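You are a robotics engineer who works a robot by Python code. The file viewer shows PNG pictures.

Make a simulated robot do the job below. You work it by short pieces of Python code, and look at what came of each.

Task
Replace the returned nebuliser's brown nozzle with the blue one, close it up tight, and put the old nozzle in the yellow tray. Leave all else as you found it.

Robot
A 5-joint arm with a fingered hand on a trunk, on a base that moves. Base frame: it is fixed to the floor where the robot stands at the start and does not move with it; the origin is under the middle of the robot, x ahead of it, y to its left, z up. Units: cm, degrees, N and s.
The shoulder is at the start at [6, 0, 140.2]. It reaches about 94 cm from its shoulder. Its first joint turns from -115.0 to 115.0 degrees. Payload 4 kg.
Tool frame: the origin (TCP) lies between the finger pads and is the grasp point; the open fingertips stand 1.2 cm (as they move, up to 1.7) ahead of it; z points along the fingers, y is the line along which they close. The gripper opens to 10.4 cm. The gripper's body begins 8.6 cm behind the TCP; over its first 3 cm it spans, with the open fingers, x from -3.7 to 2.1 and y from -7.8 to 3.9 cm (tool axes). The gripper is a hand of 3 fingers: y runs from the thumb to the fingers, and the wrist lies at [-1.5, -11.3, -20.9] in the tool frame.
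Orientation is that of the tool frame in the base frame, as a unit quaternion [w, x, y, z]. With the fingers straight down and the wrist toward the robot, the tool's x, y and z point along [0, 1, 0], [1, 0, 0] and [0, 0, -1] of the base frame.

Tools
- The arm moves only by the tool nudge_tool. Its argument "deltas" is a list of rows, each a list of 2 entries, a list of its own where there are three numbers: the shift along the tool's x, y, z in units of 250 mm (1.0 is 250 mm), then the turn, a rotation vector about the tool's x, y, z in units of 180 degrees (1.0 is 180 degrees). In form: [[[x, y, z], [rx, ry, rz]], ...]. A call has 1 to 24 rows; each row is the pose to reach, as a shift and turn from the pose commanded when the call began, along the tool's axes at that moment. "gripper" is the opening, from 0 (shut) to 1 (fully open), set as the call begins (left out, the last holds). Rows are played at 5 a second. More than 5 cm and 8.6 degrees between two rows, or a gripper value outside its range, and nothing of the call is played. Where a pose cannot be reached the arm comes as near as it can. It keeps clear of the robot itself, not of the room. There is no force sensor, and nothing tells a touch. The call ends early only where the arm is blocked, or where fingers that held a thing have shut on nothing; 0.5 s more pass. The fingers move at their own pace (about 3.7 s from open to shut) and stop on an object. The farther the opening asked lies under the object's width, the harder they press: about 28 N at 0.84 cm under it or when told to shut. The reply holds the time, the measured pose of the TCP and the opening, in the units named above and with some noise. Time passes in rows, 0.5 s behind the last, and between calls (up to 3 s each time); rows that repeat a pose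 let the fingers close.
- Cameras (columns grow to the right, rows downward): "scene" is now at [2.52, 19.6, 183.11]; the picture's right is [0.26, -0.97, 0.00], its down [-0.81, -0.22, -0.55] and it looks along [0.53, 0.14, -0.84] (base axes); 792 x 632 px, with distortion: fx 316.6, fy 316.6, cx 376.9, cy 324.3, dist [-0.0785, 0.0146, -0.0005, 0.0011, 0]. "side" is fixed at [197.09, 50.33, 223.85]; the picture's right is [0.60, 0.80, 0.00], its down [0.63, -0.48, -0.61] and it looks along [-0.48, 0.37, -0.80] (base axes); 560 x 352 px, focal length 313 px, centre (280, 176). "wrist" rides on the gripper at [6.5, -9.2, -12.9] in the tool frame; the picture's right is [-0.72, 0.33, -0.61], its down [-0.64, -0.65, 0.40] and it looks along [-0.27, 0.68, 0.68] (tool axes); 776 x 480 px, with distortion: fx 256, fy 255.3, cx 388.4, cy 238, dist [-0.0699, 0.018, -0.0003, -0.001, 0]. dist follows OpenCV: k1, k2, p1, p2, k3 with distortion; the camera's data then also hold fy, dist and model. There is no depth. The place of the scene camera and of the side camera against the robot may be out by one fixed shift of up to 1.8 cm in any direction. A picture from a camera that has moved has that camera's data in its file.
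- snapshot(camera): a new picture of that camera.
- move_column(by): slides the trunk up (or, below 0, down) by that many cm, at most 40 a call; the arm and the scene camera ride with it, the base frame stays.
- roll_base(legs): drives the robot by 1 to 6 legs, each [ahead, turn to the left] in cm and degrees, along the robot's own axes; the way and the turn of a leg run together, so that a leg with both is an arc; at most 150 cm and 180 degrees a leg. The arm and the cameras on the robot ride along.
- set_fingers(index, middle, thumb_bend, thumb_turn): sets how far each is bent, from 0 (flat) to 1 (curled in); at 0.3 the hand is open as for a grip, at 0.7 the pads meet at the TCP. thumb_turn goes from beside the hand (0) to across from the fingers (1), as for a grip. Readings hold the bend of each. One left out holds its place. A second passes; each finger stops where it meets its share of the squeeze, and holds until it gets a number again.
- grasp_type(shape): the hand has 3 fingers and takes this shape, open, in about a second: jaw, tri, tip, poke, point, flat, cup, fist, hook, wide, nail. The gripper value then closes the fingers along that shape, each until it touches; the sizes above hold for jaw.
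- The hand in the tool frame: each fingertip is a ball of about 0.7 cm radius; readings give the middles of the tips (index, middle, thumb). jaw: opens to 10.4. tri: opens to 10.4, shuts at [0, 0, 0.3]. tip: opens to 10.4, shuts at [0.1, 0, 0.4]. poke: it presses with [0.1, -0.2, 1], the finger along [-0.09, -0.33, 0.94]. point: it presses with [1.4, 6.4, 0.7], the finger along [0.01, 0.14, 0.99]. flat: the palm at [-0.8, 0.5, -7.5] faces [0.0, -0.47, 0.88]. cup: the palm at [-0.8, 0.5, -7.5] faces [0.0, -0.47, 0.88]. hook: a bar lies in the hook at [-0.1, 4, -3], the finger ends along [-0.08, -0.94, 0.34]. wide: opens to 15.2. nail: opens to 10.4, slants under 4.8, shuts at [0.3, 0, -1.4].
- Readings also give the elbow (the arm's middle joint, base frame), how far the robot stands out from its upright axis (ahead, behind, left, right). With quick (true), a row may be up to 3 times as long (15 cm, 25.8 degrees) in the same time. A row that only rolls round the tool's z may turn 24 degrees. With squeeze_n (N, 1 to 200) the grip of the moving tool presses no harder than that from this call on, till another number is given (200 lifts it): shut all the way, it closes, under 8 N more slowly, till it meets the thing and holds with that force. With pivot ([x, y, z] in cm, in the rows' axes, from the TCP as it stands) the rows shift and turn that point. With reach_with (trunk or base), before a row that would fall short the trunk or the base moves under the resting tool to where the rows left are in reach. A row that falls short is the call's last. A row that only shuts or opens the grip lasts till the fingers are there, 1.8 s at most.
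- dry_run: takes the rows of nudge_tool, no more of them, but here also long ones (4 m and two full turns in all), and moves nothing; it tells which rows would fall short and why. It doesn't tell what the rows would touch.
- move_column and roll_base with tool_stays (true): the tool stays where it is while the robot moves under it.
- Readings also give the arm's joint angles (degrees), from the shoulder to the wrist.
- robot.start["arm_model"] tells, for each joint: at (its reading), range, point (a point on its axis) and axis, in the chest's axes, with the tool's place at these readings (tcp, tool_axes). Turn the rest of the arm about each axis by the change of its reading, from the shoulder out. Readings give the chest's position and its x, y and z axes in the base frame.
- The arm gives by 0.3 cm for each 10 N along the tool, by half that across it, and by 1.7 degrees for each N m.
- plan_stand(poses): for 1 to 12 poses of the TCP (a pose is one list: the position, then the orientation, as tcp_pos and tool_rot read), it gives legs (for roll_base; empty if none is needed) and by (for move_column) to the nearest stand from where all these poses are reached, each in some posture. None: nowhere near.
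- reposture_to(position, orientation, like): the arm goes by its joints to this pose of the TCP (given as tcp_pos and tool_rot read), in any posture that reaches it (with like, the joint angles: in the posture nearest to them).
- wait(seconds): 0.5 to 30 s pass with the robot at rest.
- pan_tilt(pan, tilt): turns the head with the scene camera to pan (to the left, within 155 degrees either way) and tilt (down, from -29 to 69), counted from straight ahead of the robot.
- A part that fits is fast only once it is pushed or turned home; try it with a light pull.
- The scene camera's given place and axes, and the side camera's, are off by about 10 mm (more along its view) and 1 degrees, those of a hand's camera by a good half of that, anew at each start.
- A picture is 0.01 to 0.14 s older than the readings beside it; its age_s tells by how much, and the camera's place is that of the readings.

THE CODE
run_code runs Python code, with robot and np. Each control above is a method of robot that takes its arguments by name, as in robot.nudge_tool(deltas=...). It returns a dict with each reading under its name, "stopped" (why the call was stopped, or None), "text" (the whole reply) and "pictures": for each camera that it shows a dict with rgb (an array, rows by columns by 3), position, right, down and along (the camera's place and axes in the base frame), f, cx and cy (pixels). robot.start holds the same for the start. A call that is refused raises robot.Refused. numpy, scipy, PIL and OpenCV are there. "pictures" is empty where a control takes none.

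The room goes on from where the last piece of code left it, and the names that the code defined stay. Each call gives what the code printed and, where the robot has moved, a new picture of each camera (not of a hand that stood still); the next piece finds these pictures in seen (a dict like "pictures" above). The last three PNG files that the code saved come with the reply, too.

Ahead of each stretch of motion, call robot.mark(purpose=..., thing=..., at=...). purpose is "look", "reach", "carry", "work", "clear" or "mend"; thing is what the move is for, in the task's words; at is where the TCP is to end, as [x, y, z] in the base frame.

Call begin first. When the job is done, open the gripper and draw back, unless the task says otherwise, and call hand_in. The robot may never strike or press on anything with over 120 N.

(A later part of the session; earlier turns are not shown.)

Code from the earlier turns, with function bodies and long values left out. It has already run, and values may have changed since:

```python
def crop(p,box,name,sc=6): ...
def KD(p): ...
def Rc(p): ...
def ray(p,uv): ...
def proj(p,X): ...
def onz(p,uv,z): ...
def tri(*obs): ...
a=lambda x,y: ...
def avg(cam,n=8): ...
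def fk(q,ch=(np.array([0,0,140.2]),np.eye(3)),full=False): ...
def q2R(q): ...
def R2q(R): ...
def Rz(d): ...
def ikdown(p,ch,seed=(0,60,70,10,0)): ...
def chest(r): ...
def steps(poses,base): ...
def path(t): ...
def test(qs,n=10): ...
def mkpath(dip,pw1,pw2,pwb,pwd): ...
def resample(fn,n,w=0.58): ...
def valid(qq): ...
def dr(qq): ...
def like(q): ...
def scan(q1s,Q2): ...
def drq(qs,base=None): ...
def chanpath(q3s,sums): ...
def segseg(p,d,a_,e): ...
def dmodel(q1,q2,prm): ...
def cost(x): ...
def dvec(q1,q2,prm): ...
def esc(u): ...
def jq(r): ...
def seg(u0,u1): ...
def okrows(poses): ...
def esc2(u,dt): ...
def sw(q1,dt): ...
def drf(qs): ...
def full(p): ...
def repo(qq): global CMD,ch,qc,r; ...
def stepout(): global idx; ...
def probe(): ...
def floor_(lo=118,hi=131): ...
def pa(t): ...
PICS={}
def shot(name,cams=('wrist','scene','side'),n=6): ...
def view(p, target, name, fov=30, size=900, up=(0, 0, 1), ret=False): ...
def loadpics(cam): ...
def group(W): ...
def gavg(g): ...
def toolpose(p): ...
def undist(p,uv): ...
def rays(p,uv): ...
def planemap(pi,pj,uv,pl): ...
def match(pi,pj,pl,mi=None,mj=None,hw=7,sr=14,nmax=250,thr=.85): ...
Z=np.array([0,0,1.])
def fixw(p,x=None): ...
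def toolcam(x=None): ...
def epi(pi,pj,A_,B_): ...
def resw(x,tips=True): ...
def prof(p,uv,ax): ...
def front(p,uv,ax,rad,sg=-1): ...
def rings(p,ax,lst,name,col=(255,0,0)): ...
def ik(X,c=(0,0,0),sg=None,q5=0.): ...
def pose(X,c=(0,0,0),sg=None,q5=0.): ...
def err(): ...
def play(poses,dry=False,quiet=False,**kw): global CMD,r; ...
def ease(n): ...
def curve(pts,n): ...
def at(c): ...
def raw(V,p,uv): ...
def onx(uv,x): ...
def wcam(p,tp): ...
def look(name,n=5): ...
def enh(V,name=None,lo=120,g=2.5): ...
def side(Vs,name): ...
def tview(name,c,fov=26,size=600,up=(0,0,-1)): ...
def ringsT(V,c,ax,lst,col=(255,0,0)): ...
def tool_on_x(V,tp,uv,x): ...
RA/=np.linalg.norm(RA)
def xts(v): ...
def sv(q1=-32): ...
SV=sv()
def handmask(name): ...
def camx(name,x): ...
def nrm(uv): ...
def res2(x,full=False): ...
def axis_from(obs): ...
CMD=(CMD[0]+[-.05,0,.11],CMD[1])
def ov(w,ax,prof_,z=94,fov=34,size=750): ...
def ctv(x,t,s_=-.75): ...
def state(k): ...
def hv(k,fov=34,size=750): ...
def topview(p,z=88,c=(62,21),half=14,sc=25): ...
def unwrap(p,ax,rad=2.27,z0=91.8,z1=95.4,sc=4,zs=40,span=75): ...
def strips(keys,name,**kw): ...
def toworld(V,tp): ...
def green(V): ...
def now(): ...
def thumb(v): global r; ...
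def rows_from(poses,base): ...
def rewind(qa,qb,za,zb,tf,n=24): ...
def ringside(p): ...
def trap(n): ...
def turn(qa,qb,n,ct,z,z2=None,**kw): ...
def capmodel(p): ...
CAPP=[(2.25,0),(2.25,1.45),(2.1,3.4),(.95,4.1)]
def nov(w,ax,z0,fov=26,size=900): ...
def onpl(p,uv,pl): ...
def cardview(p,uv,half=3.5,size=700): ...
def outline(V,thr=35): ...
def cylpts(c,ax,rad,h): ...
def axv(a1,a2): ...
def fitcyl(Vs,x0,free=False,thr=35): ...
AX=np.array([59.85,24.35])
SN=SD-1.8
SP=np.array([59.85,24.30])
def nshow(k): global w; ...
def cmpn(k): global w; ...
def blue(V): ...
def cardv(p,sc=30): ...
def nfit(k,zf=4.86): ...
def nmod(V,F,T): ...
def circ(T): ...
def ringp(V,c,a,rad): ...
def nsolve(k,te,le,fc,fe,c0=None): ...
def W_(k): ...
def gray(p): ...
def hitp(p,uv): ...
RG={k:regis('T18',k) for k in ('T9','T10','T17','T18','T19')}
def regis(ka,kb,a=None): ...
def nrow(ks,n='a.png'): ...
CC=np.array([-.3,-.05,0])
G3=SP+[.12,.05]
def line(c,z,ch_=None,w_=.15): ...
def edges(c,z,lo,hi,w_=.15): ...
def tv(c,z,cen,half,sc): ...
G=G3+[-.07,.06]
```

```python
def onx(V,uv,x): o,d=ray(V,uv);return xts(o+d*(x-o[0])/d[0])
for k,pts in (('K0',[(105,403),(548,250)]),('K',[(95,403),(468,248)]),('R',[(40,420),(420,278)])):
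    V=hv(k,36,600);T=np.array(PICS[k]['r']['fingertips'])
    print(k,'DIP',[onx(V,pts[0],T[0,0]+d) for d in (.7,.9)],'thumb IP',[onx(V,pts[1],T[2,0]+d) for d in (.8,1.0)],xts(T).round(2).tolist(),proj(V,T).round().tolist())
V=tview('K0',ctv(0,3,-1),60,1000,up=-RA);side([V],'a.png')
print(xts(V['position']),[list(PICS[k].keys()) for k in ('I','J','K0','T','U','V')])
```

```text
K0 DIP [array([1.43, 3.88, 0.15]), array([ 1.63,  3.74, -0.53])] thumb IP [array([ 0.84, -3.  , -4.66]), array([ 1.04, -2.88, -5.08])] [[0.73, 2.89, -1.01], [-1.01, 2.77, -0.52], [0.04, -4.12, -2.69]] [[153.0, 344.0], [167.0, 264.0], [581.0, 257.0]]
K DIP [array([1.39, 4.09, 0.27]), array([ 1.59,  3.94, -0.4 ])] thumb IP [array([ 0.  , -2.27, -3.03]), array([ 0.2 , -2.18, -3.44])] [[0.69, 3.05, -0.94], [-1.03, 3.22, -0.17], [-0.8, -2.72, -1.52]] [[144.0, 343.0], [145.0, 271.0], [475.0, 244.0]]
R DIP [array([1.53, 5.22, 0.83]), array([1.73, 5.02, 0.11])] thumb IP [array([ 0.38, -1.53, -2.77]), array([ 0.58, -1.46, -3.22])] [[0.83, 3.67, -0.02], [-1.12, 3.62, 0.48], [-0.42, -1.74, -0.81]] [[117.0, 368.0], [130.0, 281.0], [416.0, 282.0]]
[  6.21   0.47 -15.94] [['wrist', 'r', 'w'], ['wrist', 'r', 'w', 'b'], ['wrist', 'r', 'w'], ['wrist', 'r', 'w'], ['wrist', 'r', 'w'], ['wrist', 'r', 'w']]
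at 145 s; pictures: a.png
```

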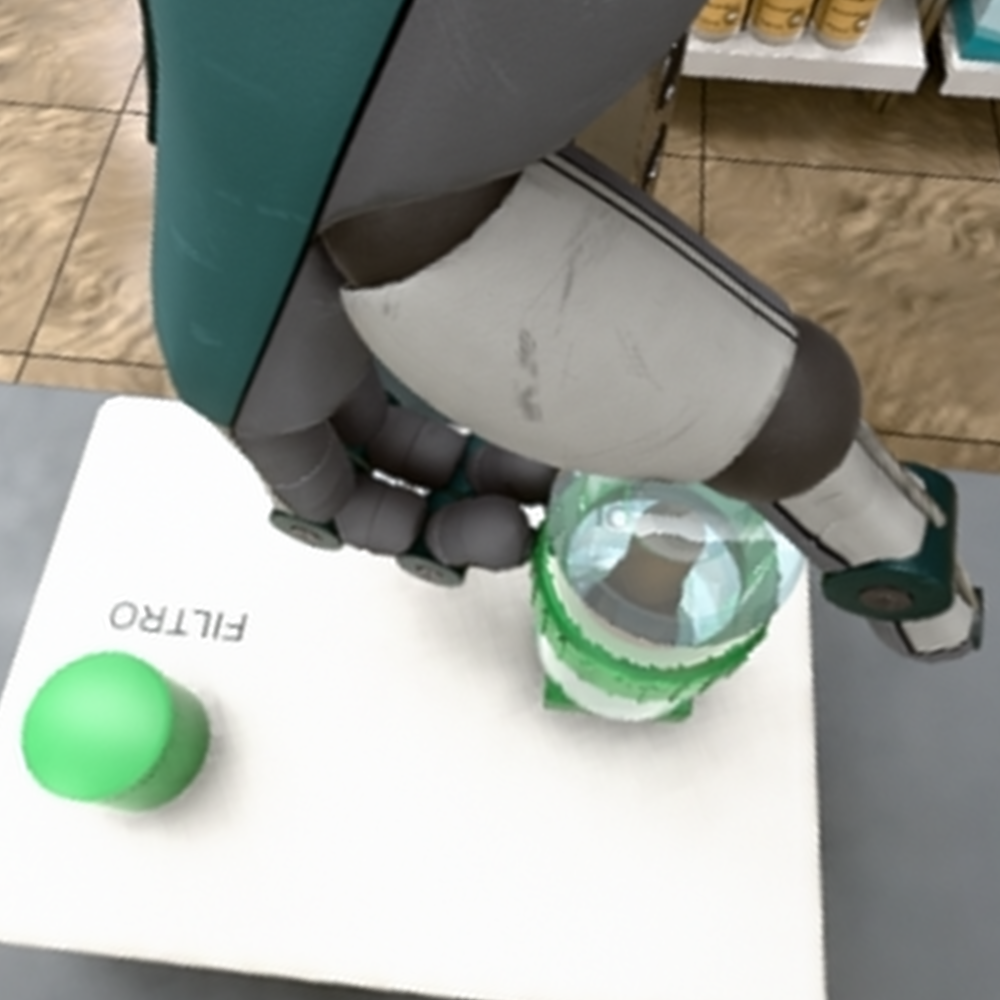

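```python
robot.mark(purpose='clear',thing='blue nozzle',at=[60.2,21,100.5])
play([CMD],gripper=.24)
look('T27',8)
X0=at(CC);C=curve([[*X0,SN],[X0[0]+.1,X0[1],97.2,SN+1],[60.2,21,100.5,158]],7);ps=[pose(c[:3],CC,c[3]) for c in C];print(steps(ps,CMD).max(0))
play(ps,dry=True,squeeze_n=10)
look('T28');nrow(('W','T20','T22','T27'))
for k in ('W','T20','T22','T27'): print(k,[edges(RG[k],z,.4,.8,.05) for z in (95.45,95.3,95.1)])
side([tv(RG[k],95.5,SP,1.2,200) for k in ('W','T20','T22','T27')],'b.png')
TP=np.array([60.75,14.35])
side([ringsT(view(W_(k),(*TP,90),None,22,600),(*TP,88),Z,CAPP+[(.95,5.1)]) for k in ('V','T27','T28')],'c.png')
```

```text
t 146.4 tcp [59.78 24.69 94.47] err [-0.17  0.02 -0.06] [ 0.09 -0.02  0.06] open 3.17 [[0.6, 2.02, 0.39], [-1.11, 2.12, 0.23], [0.11, -2.99, 0.32]] [0.6, 0.6, 0.55, 1.0] [-32.3  45.2 133.  -37.    0.1]
[1.44 5.26]
t 148.4 tcp [ 60.1   21.29 100.49] err [ 0.17 -0.03 -0.02] [-0.01 -0.23  0.15] open 2.68 [[0.6, 2.02, 0.39], [-1.12, 2.08, 0.36], [-0.03, -1.87, 0.2]] [0.61, 0.61, 0.6, 1.0] [-27.9  32.2 128.2  -2.6  -0.3]
W 203 19 [ 0.03  0.02  0.01 -0.05 -0.09  0.15] 0.081 cam move [ 0.4  -0.01  2.88]
T20 205 19 [ 0.06  0.04  0.07  0.04 -0.04 -0.04] 0.058 cam move [ 0.19 -0.15  0.12]
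T22 206 19 [ 0.06  0.04  0.06  0.   -0.04 -0.04] 0.047 cam move [ 0.13 -0.19  0.1 ]
T27 203 19 [ 0.09  0.03  0.03  0.07 -0.14 -0.05] 0.044 cam move [ 0.05 -0.12 -0.3 ]
W [(0.113, 0.533), (0.108, 0.538), (0.083, 0.568)]
T20 [(-0.045, 0.675), (-0.025, 0.655), (0.0, 0.63)]
T22 [(0.123, 0.588), (0.125, 0.58), (0.128, 0.573)]
T27 [(0.068, 0.593), (0.13, 0.665), (0.055, 0.575)]
at 148 s; pictures: scene, wrist, side, a.png, b.png, c.png
```

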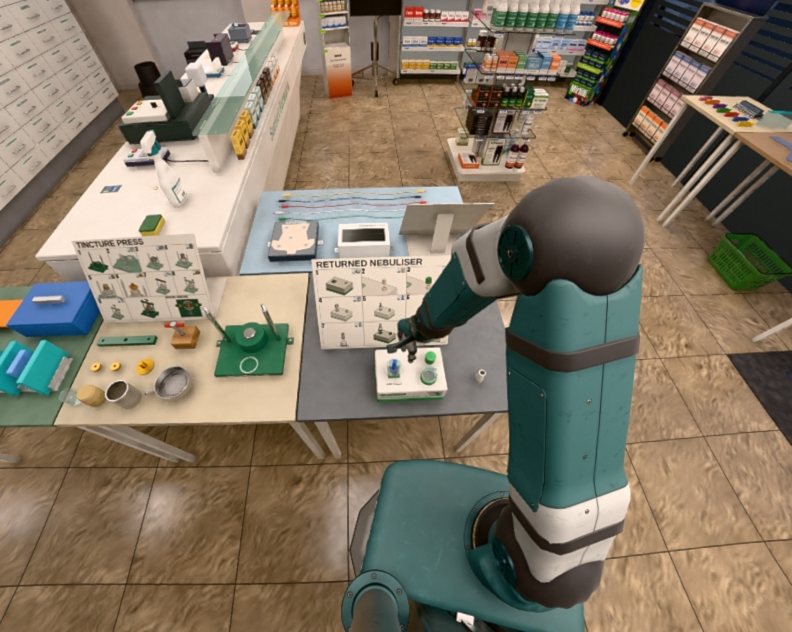

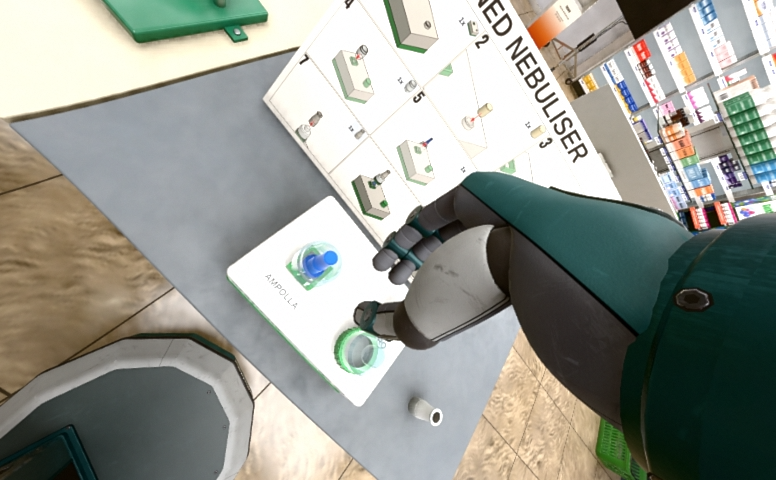

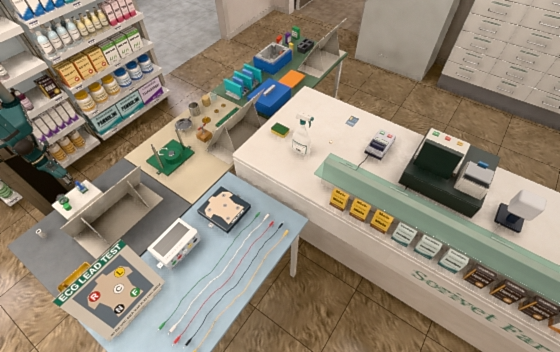

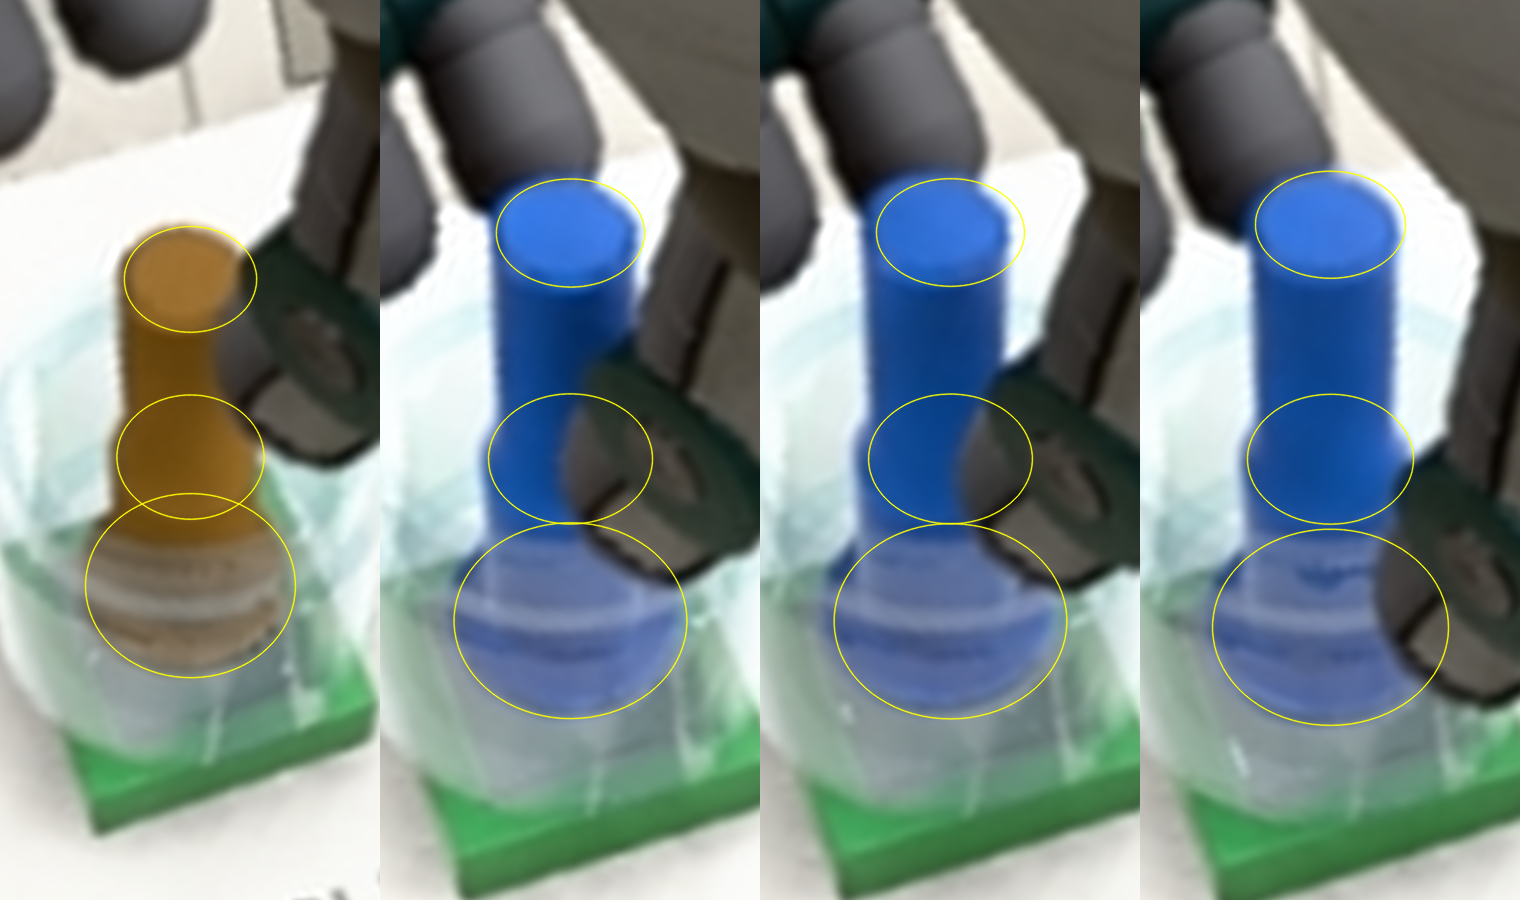

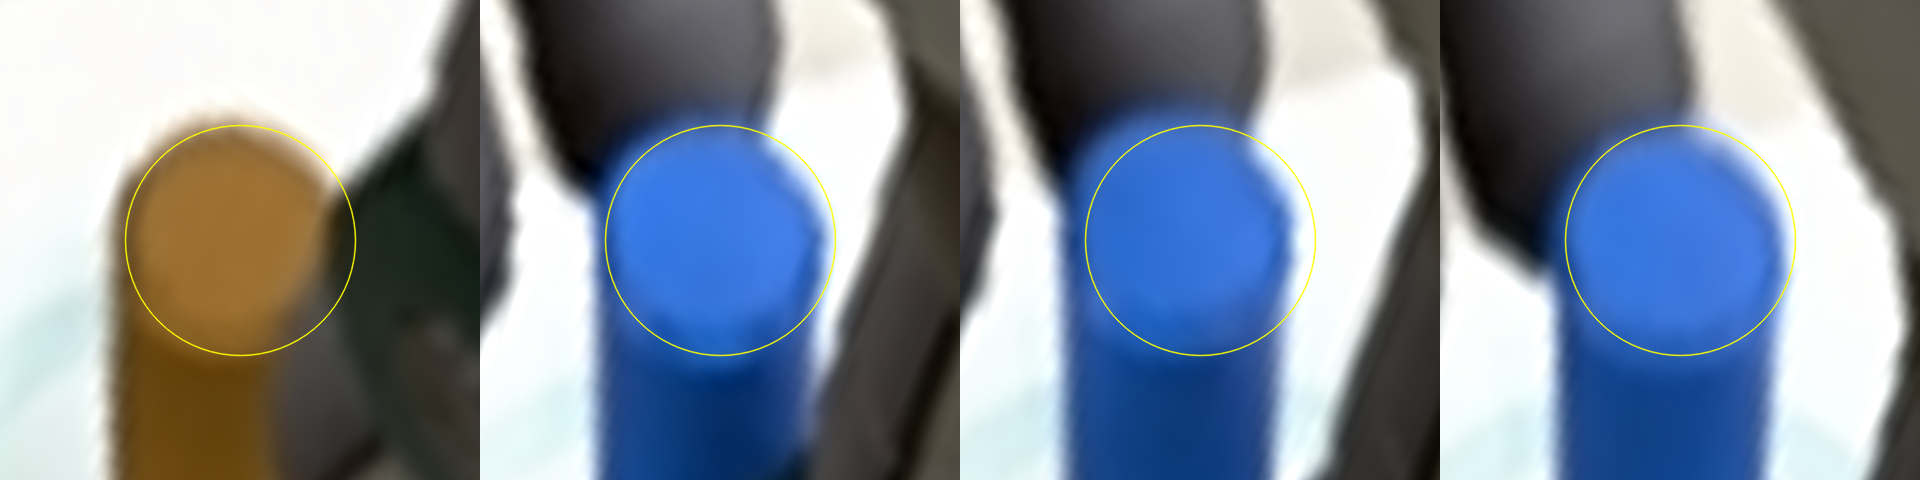

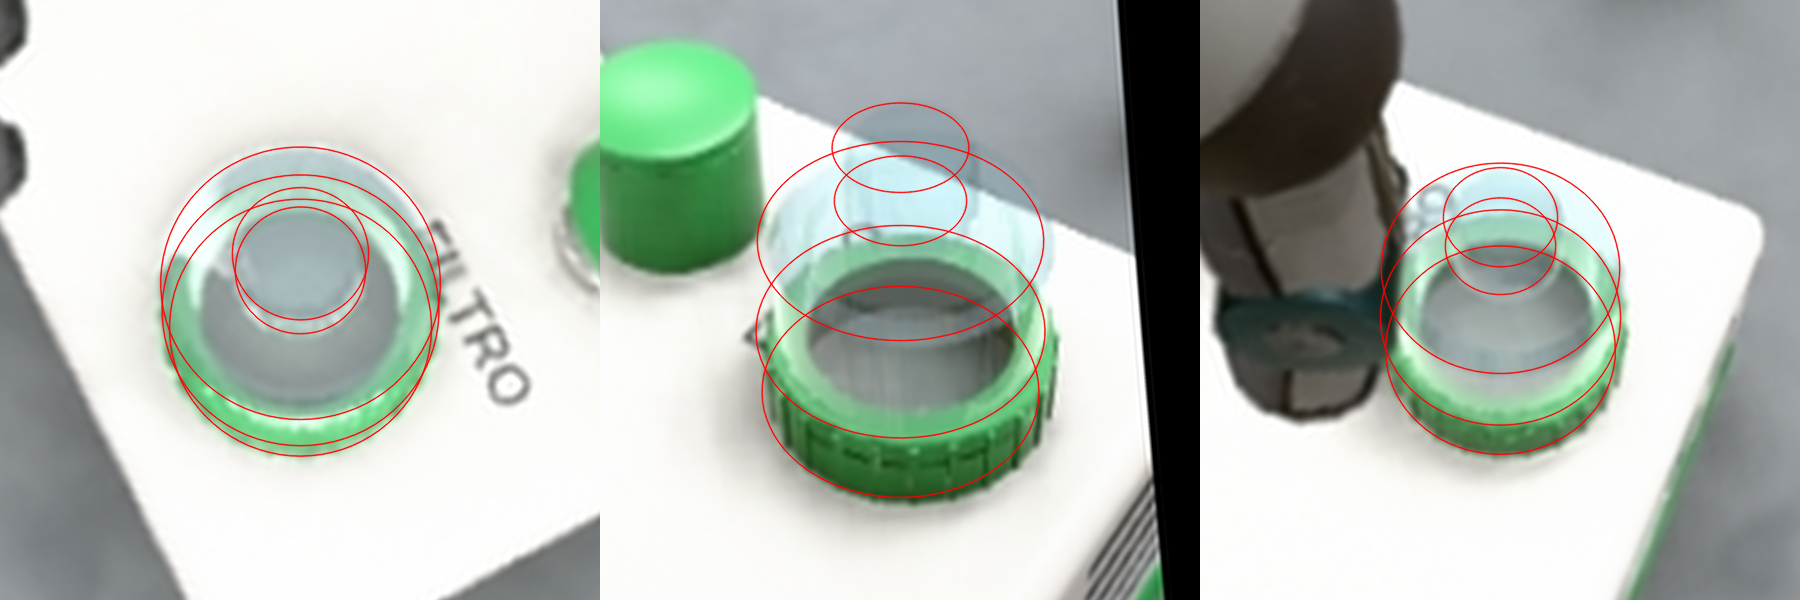

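```python
TP=np.array([60.64,14.32]);CT=ctv(-.14,-.15)
robot.mark(purpose='reach',thing="nebuliser's screw top",at=pose([*TP,90.4],CT,SV,-120)[0].round(1).tolist())
r=robot.grasp_type(shape='hook');print(r['stopped'],r['bend'])
X0=at(CT);X1=np.array([60.7,16.5,99.5]);n=9;e_=trap(n)
ps=[pose(X0+(X1-X0)*e,CT,158+(SV-158)*e,-52*e) for e in e_];print(steps(ps,CMD).max(0))
play(ps,dry=True,gripper=.68);print(xts(r['fingertips']))
```

```text
None [0.56, 0.48, 0.74, 0.12]
[0.67 7.49]
t 152.2 tcp [60.59 16.67 98.75] err [-0.03 -0.11 -0.01] [ 0.09 -0.17  0.1 ] open 2.75 [[0.8, 1.7, -2.61], [-1.01, 1.89, -2.07], [4.88, 4.78, -4.24]] [0.76, 0.73, 0.77, 0.13] [-26.6  40.2 113.8  25.8 -52.2]
[[ 0.8   2.93 -1.06]
 [-1.01  2.76 -0.52]
 [ 4.88  6.37 -0.51]]
at 152 s; pictures: scene, wrist, side
```

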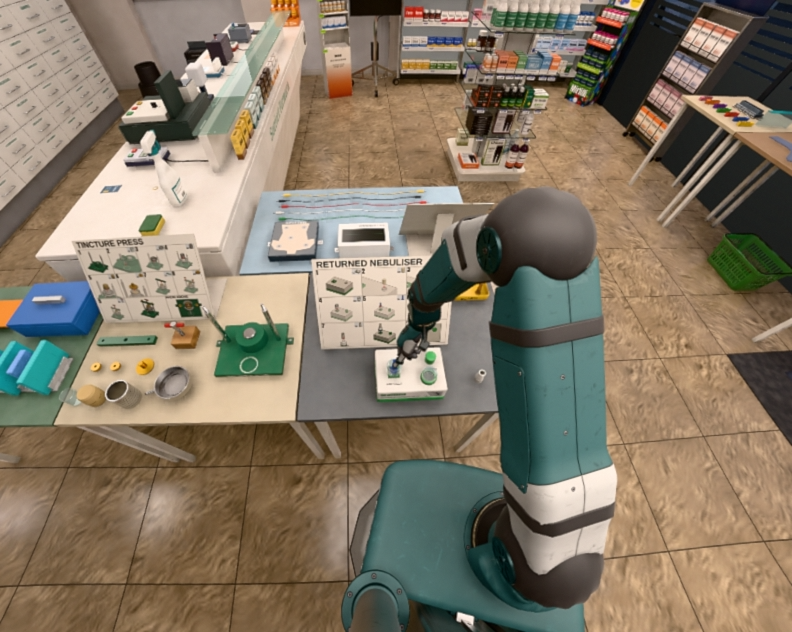

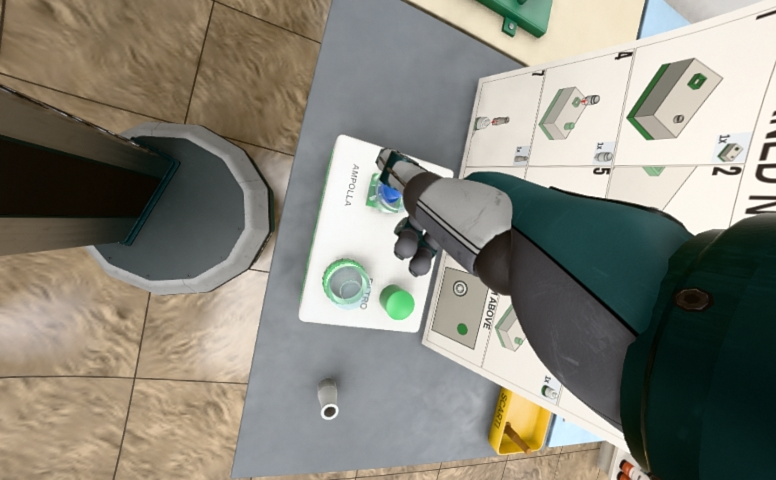

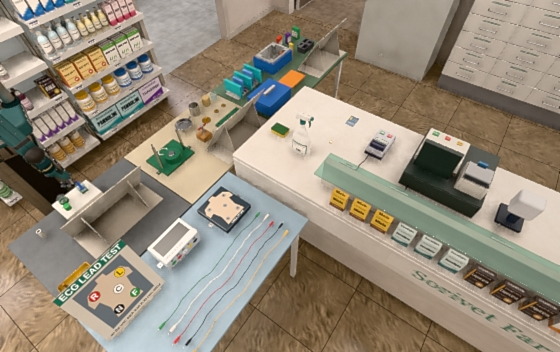

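```python
look('U0')
r=robot.set_fingers(thumb_bend=.42,thumb_turn=1);print(r['bend'])
X0=at(CT);n=11;e_=trap(n)
ps=[pose([*(X0[:2]+(TP+[.08,.04]-X0[:2])*min(1,e*1.5)),99.5-5*e**2.2],CT,SV,-52-68*e) for e in e_];print(steps(ps,CMD).max(0))
play(ps,dry=True);print(xts(r['fingertips']))
w=look('U1');side([ringsT(view(W_(k),(*TP,90),None,30,800),(*TP,88),Z,CAPP+[(.95,5.1)]) for k in ('U0','U1')],'c.png')
```

```text
[0.76, 0.73, 0.84, 0.14]
[0.92 7.33]
t 156.2 tcp [60.52 14.33 93.75] err [ 0.01  0.04 -0.12] [ 0.09 -0.17  0.14] open 7.75 [[0.8, 1.7, -2.61], [-1.01, 1.89, -2.07], [9.18, -1.72, -4.28]] [0.76, 0.73, 0.42, 0.18] [ -26.6   44.5  121.2   14.1 -120.1]
[[ 0.8   2.93 -1.06]
 [-1.01  2.76 -0.52]
 [ 9.18  1.2  -4.45]]
at 156 s; pictures: scene, wrist, side, c.png
```

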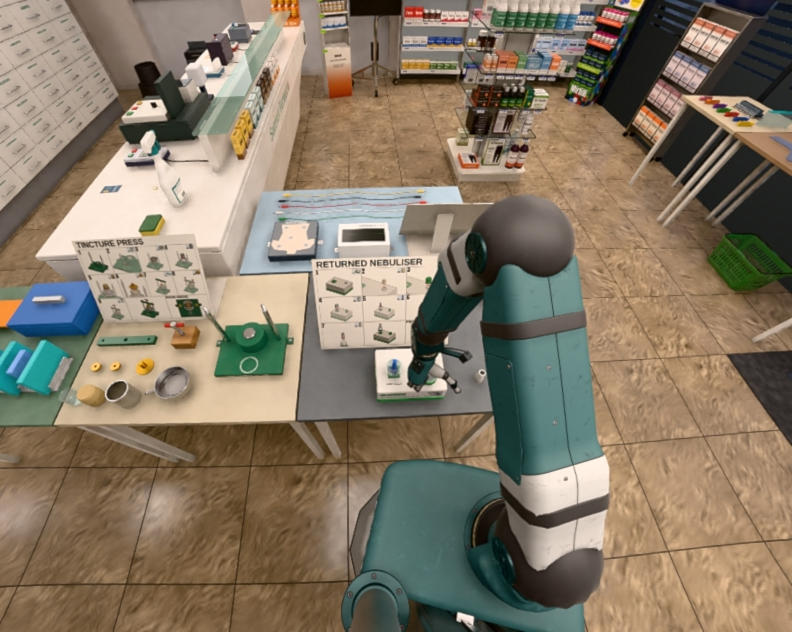

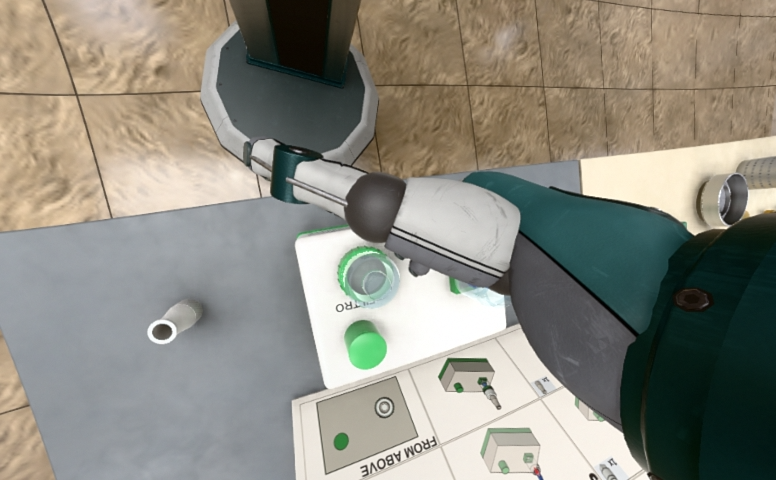

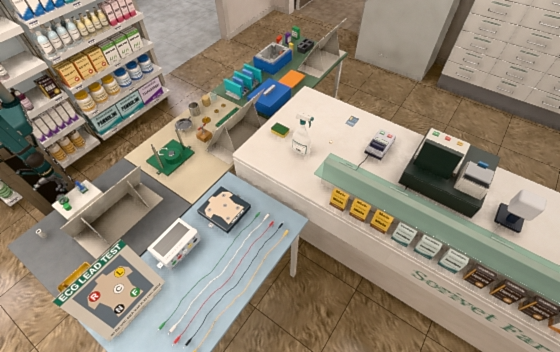

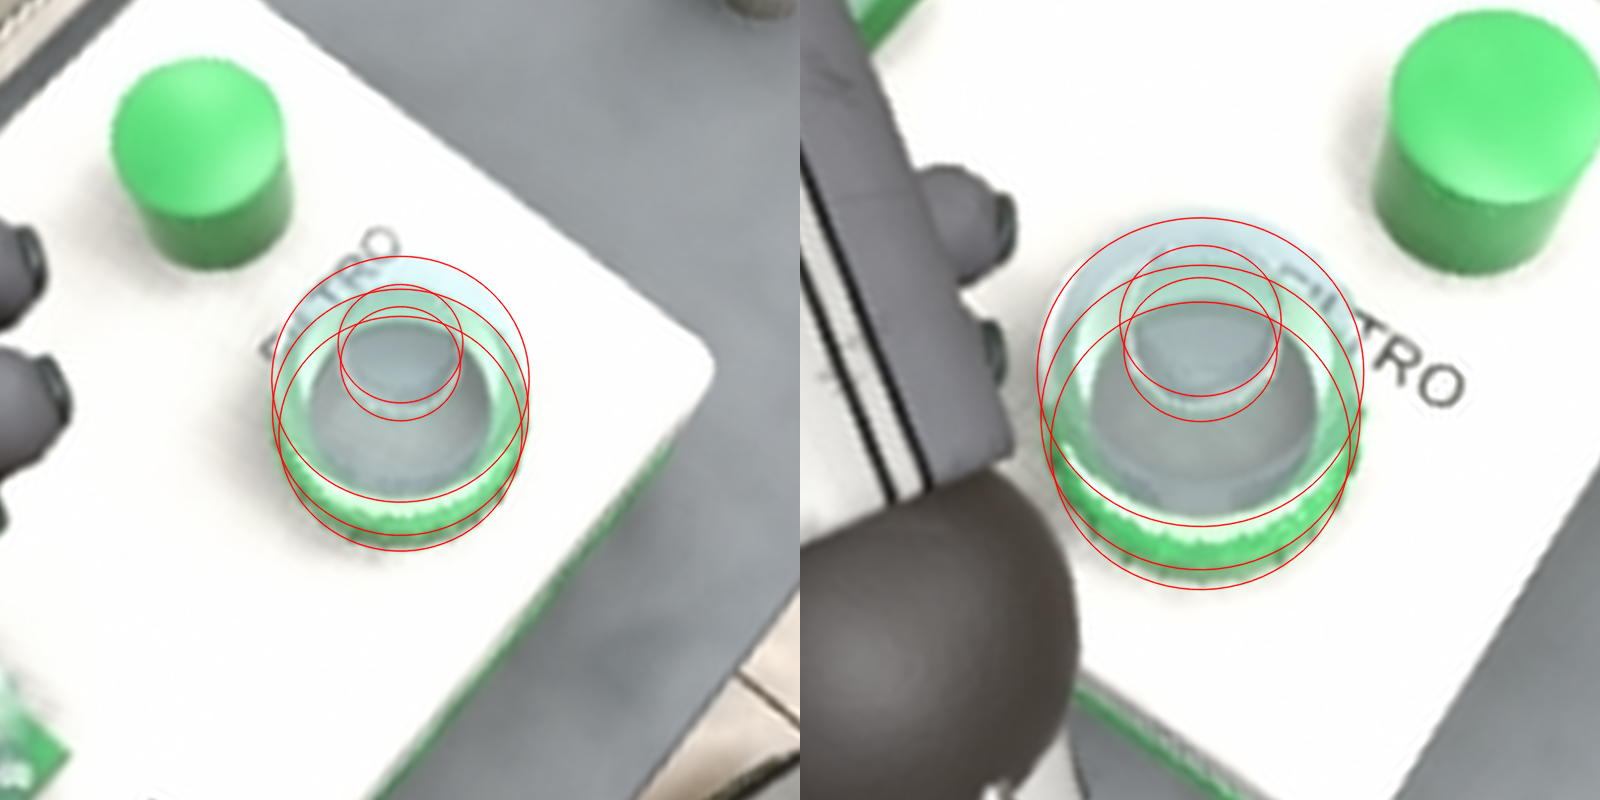

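```python
r=robot.set_fingers(thumb_bend=.42,thumb_turn=1);print(r['stopped'],r['bend'],xts(r['fingertips']))
```

```text
None [0.76, 0.73, 0.42, 0.2] [[ 0.8   2.93 -1.06]
 [-1.01  2.76 -0.52]
 [ 9.16  0.15 -5.16]]
at 157 s; pictures: scene, wrist, side
```

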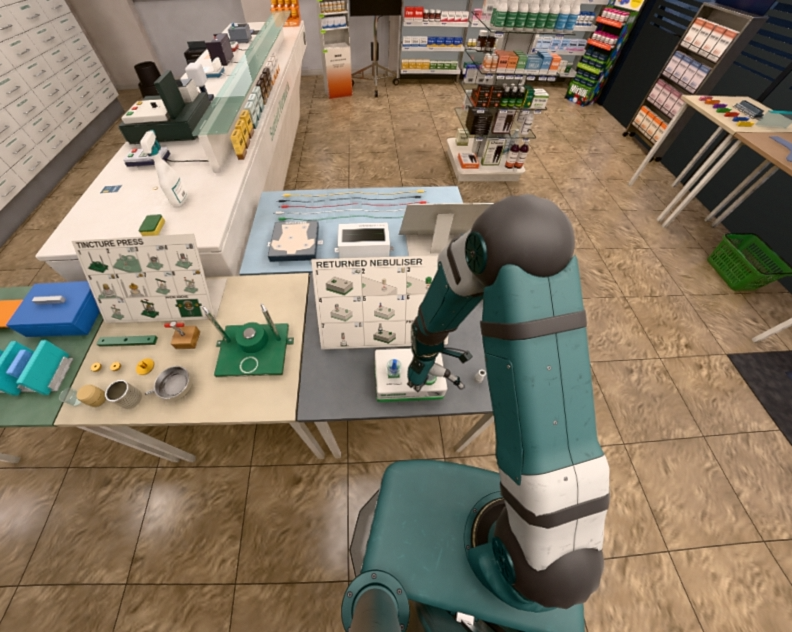

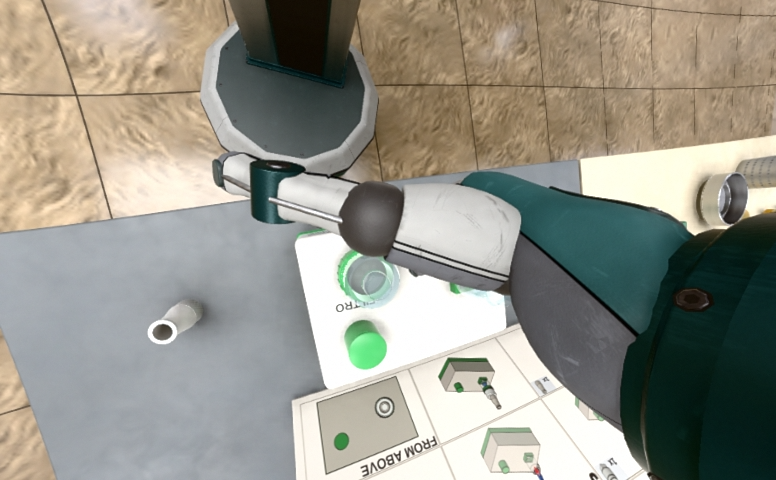

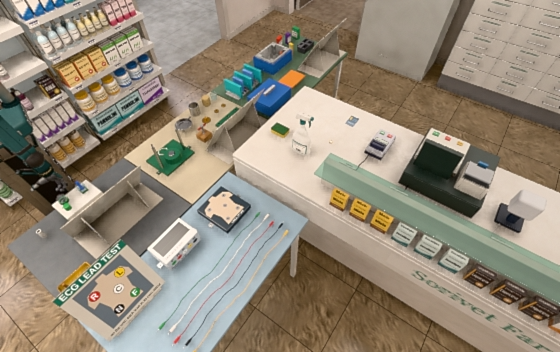

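```python
TP=np.array([60.70,14.38])
play([pose(c,CT,SV,-120) for c in curve([at(CT),[*TP+[.03,0],92.4]],8)],squeeze_n=200);print(xts(r['fingertips']))
w=look('U2')
```

```text
t 159.6 tcp [60.53 14.35 91.65] err [-0.14 -0.06 -0.1 ] [ 0.04 -0.09  0.02] open 6.53 [[0.8, 1.7, -2.61], [-1.01, 1.89, -2.07], [5.54, -4.51, -0.99]] [0.76, 0.73, 0.33, 0.66] [ -26.6   47.9  120.1   11.9 -120. ]
[[ 0.8   2.93 -1.06]
 [-1.01  2.76 -0.52]
 [ 5.54 -3.01 -3.5 ]]
at 160 s; pictures: scene, wrist, side
```

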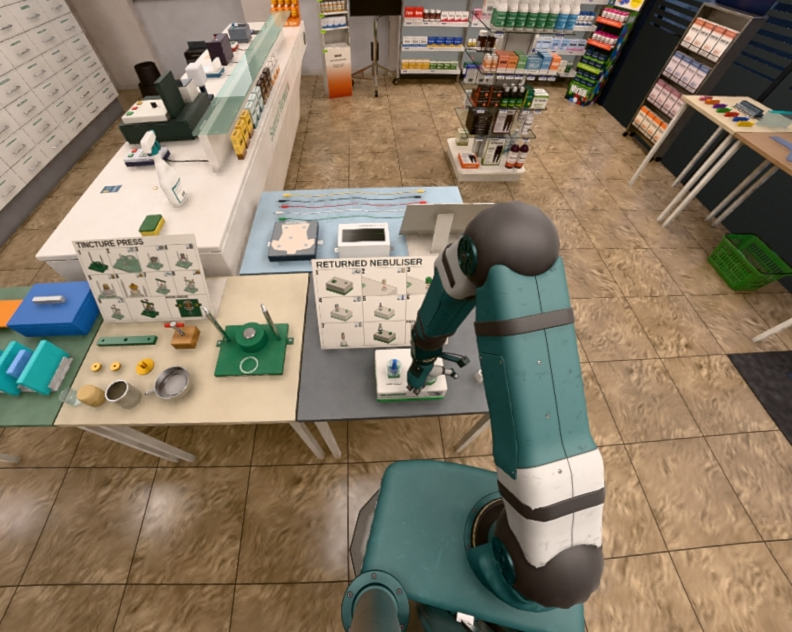

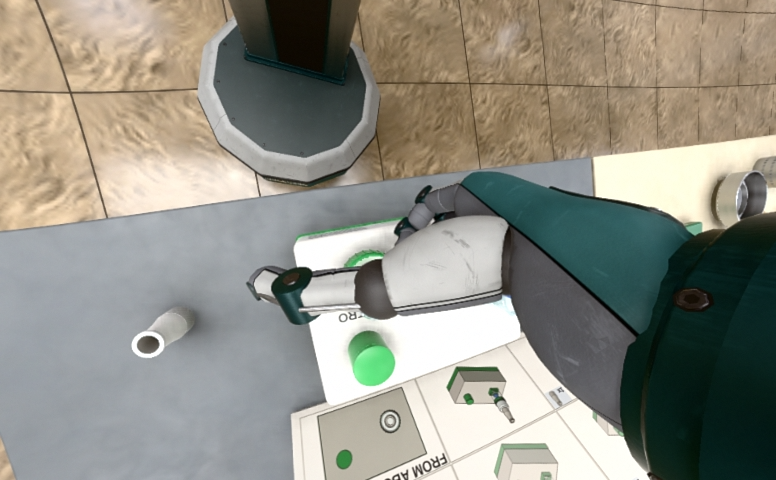

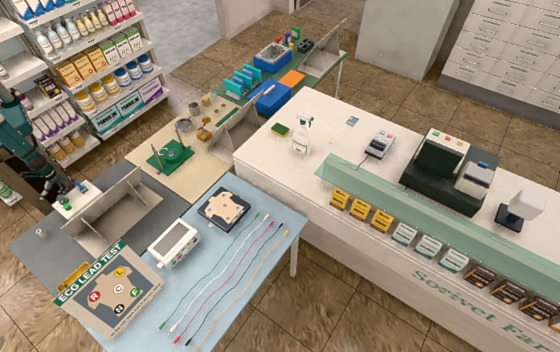

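```python
CT2=ctv(-.14,.05)
G=TP+[.1,.05]
play([pose([*G,z],CT+(CT2-CT)*f,SV,-120) for z,f in zip((92.3,92.1,91.8,91.4,91.0,90.7,90.55),(0,0,0,0,.2,.6,1))]);print(xts(r['fingertips']))
def tshow(k,c=None):
    global w
    w=look(k);P,R=w['tp'];print('axis in tool',xts(R.T@(np.array([*TP,88])-P)),'tips z',(P+np.array(r['fingertips'])@R.T)[:,2])
    V=view(w,(*TP,90),None,40,850);side([V,ringsT(V,(*TP,88),Z,CAPP+[(.95,5.1)])],'c.png')
tshow('U3')
```

```text
t 161.3 tcp [60.76 14.29 89.8 ] err [-0.13  0.05 -0.03] [ 0.09 -0.18  0.25] open 5.3 [[0.8, 1.7, -2.61], [-1.01, 1.89, -2.07], [-0.06, -4.45, 0.26]] [0.76, 0.73, 0.45, 0.99] [ -26.5   51.   118.4   10.4 -120.1]
[[ 0.8   2.93 -1.06]
 [-1.01  2.76 -0.52]
 [-0.06 -3.71 -2.47]]
axis in tool [-0.07 -0.03  1.77] tips z [90.82 90.28 92.25]
at 161 s; pictures: scene, wrist, side, c.png
```

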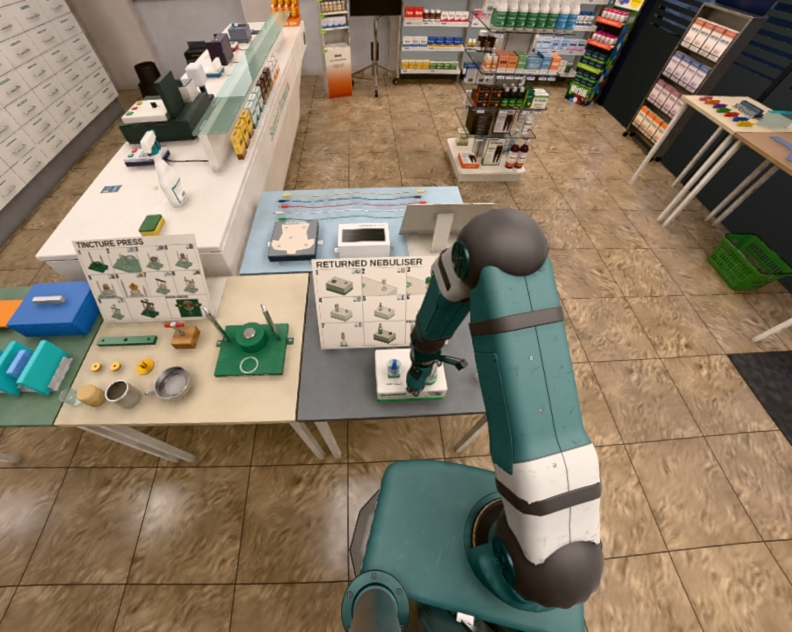

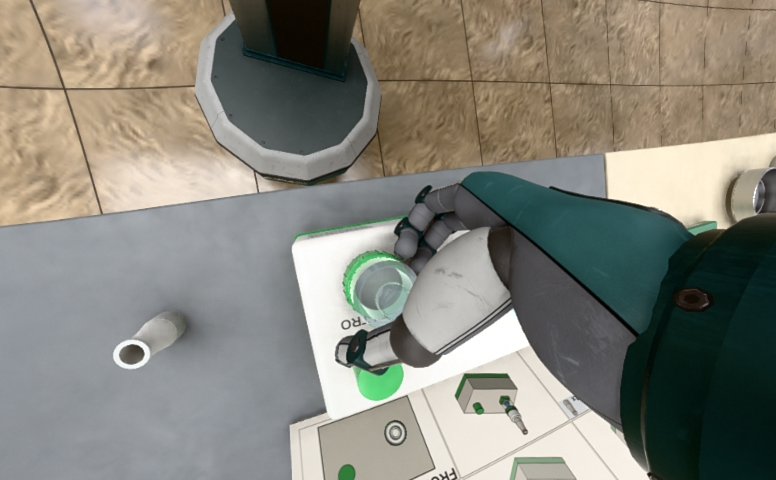

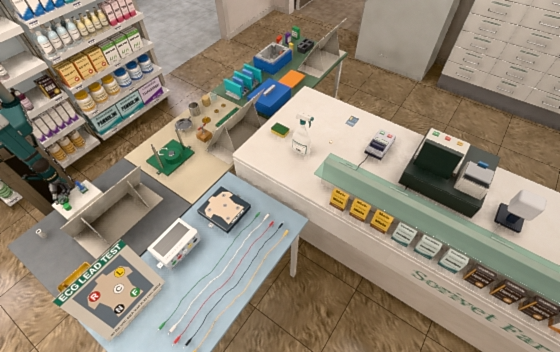

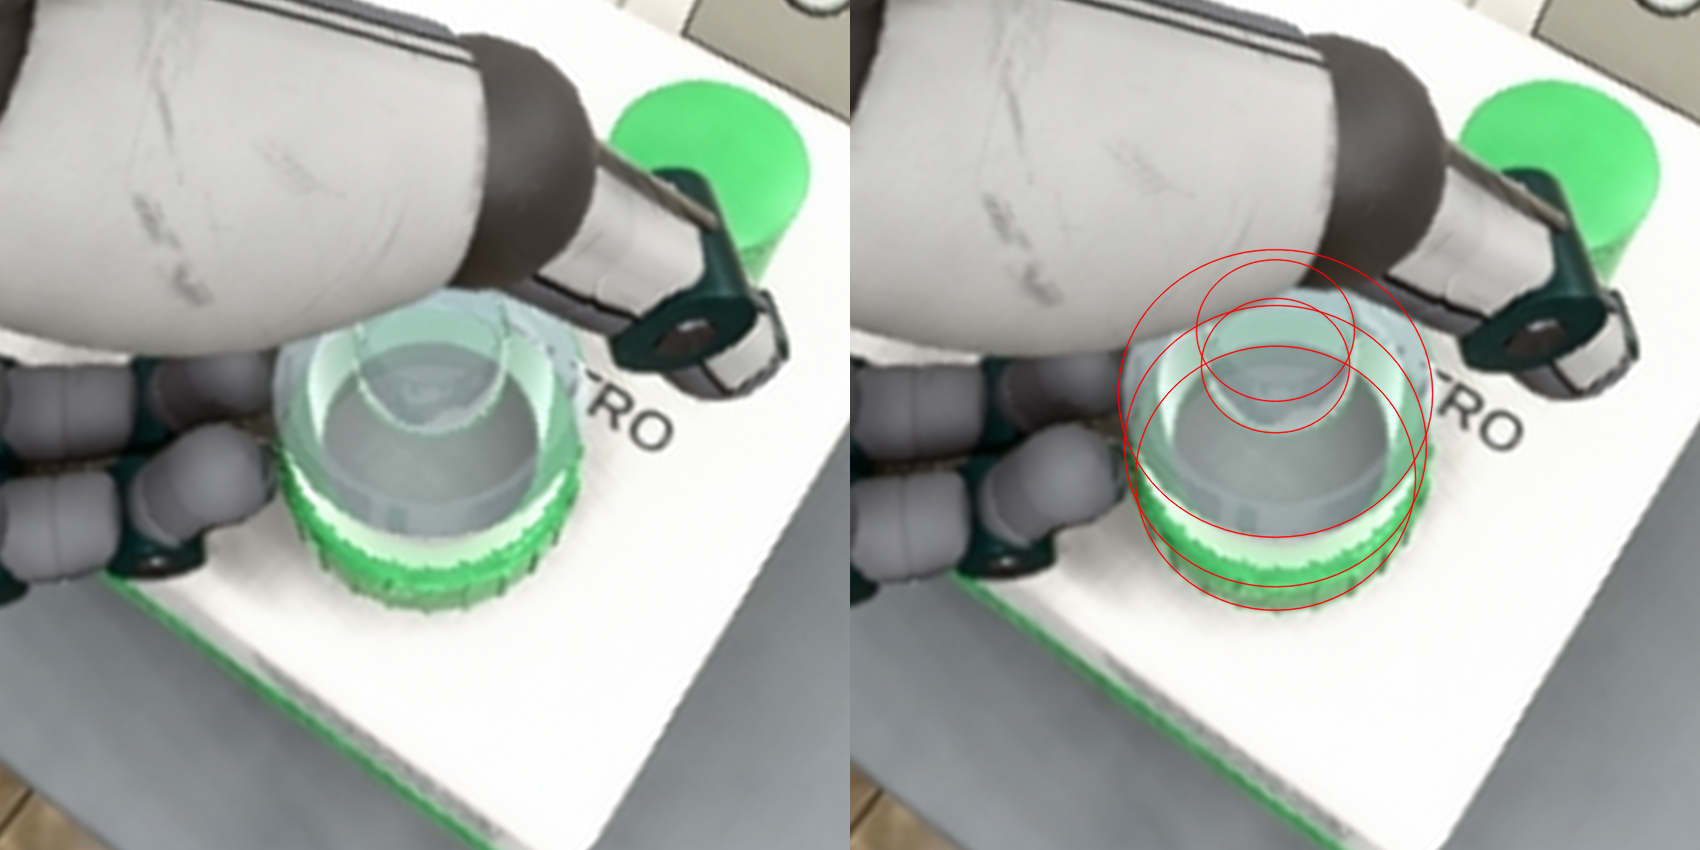

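```python
CT2=ctv(-.16,.27)
play([pose([*G,90.5],CT2,SV,-120)],squeeze_n=10)
thumb(.75);tshow('U4')
```

```text
t 161.8 tcp [60.94 14.15 89.75] err [-0.16  0.11 -0.06] [ 0.09 -0.18  0.04] open 5.3 [[0.8, 1.7, -2.61], [-1.01, 1.89, -2.07], [-0.06, -4.45, 0.26]] [0.76, 0.73, 0.45, 0.99] [ -26.3   51.2  118.1   10.5 -119.8]
None [0.75, 0.73, 0.58, 1.0] [[0.91, 2.97, -0.98], [-0.96, 2.97, -0.45], [-0.42, -2.7, -1.46]] [-0.15  0.11 -0.01] [ 0.13 -0.26 -0.06]
axis in tool [-0.05  0.14  1.74] tips z [90.71 90.19 91.2 ]
at 163 s; pictures: scene, wrist, side, c.png
```

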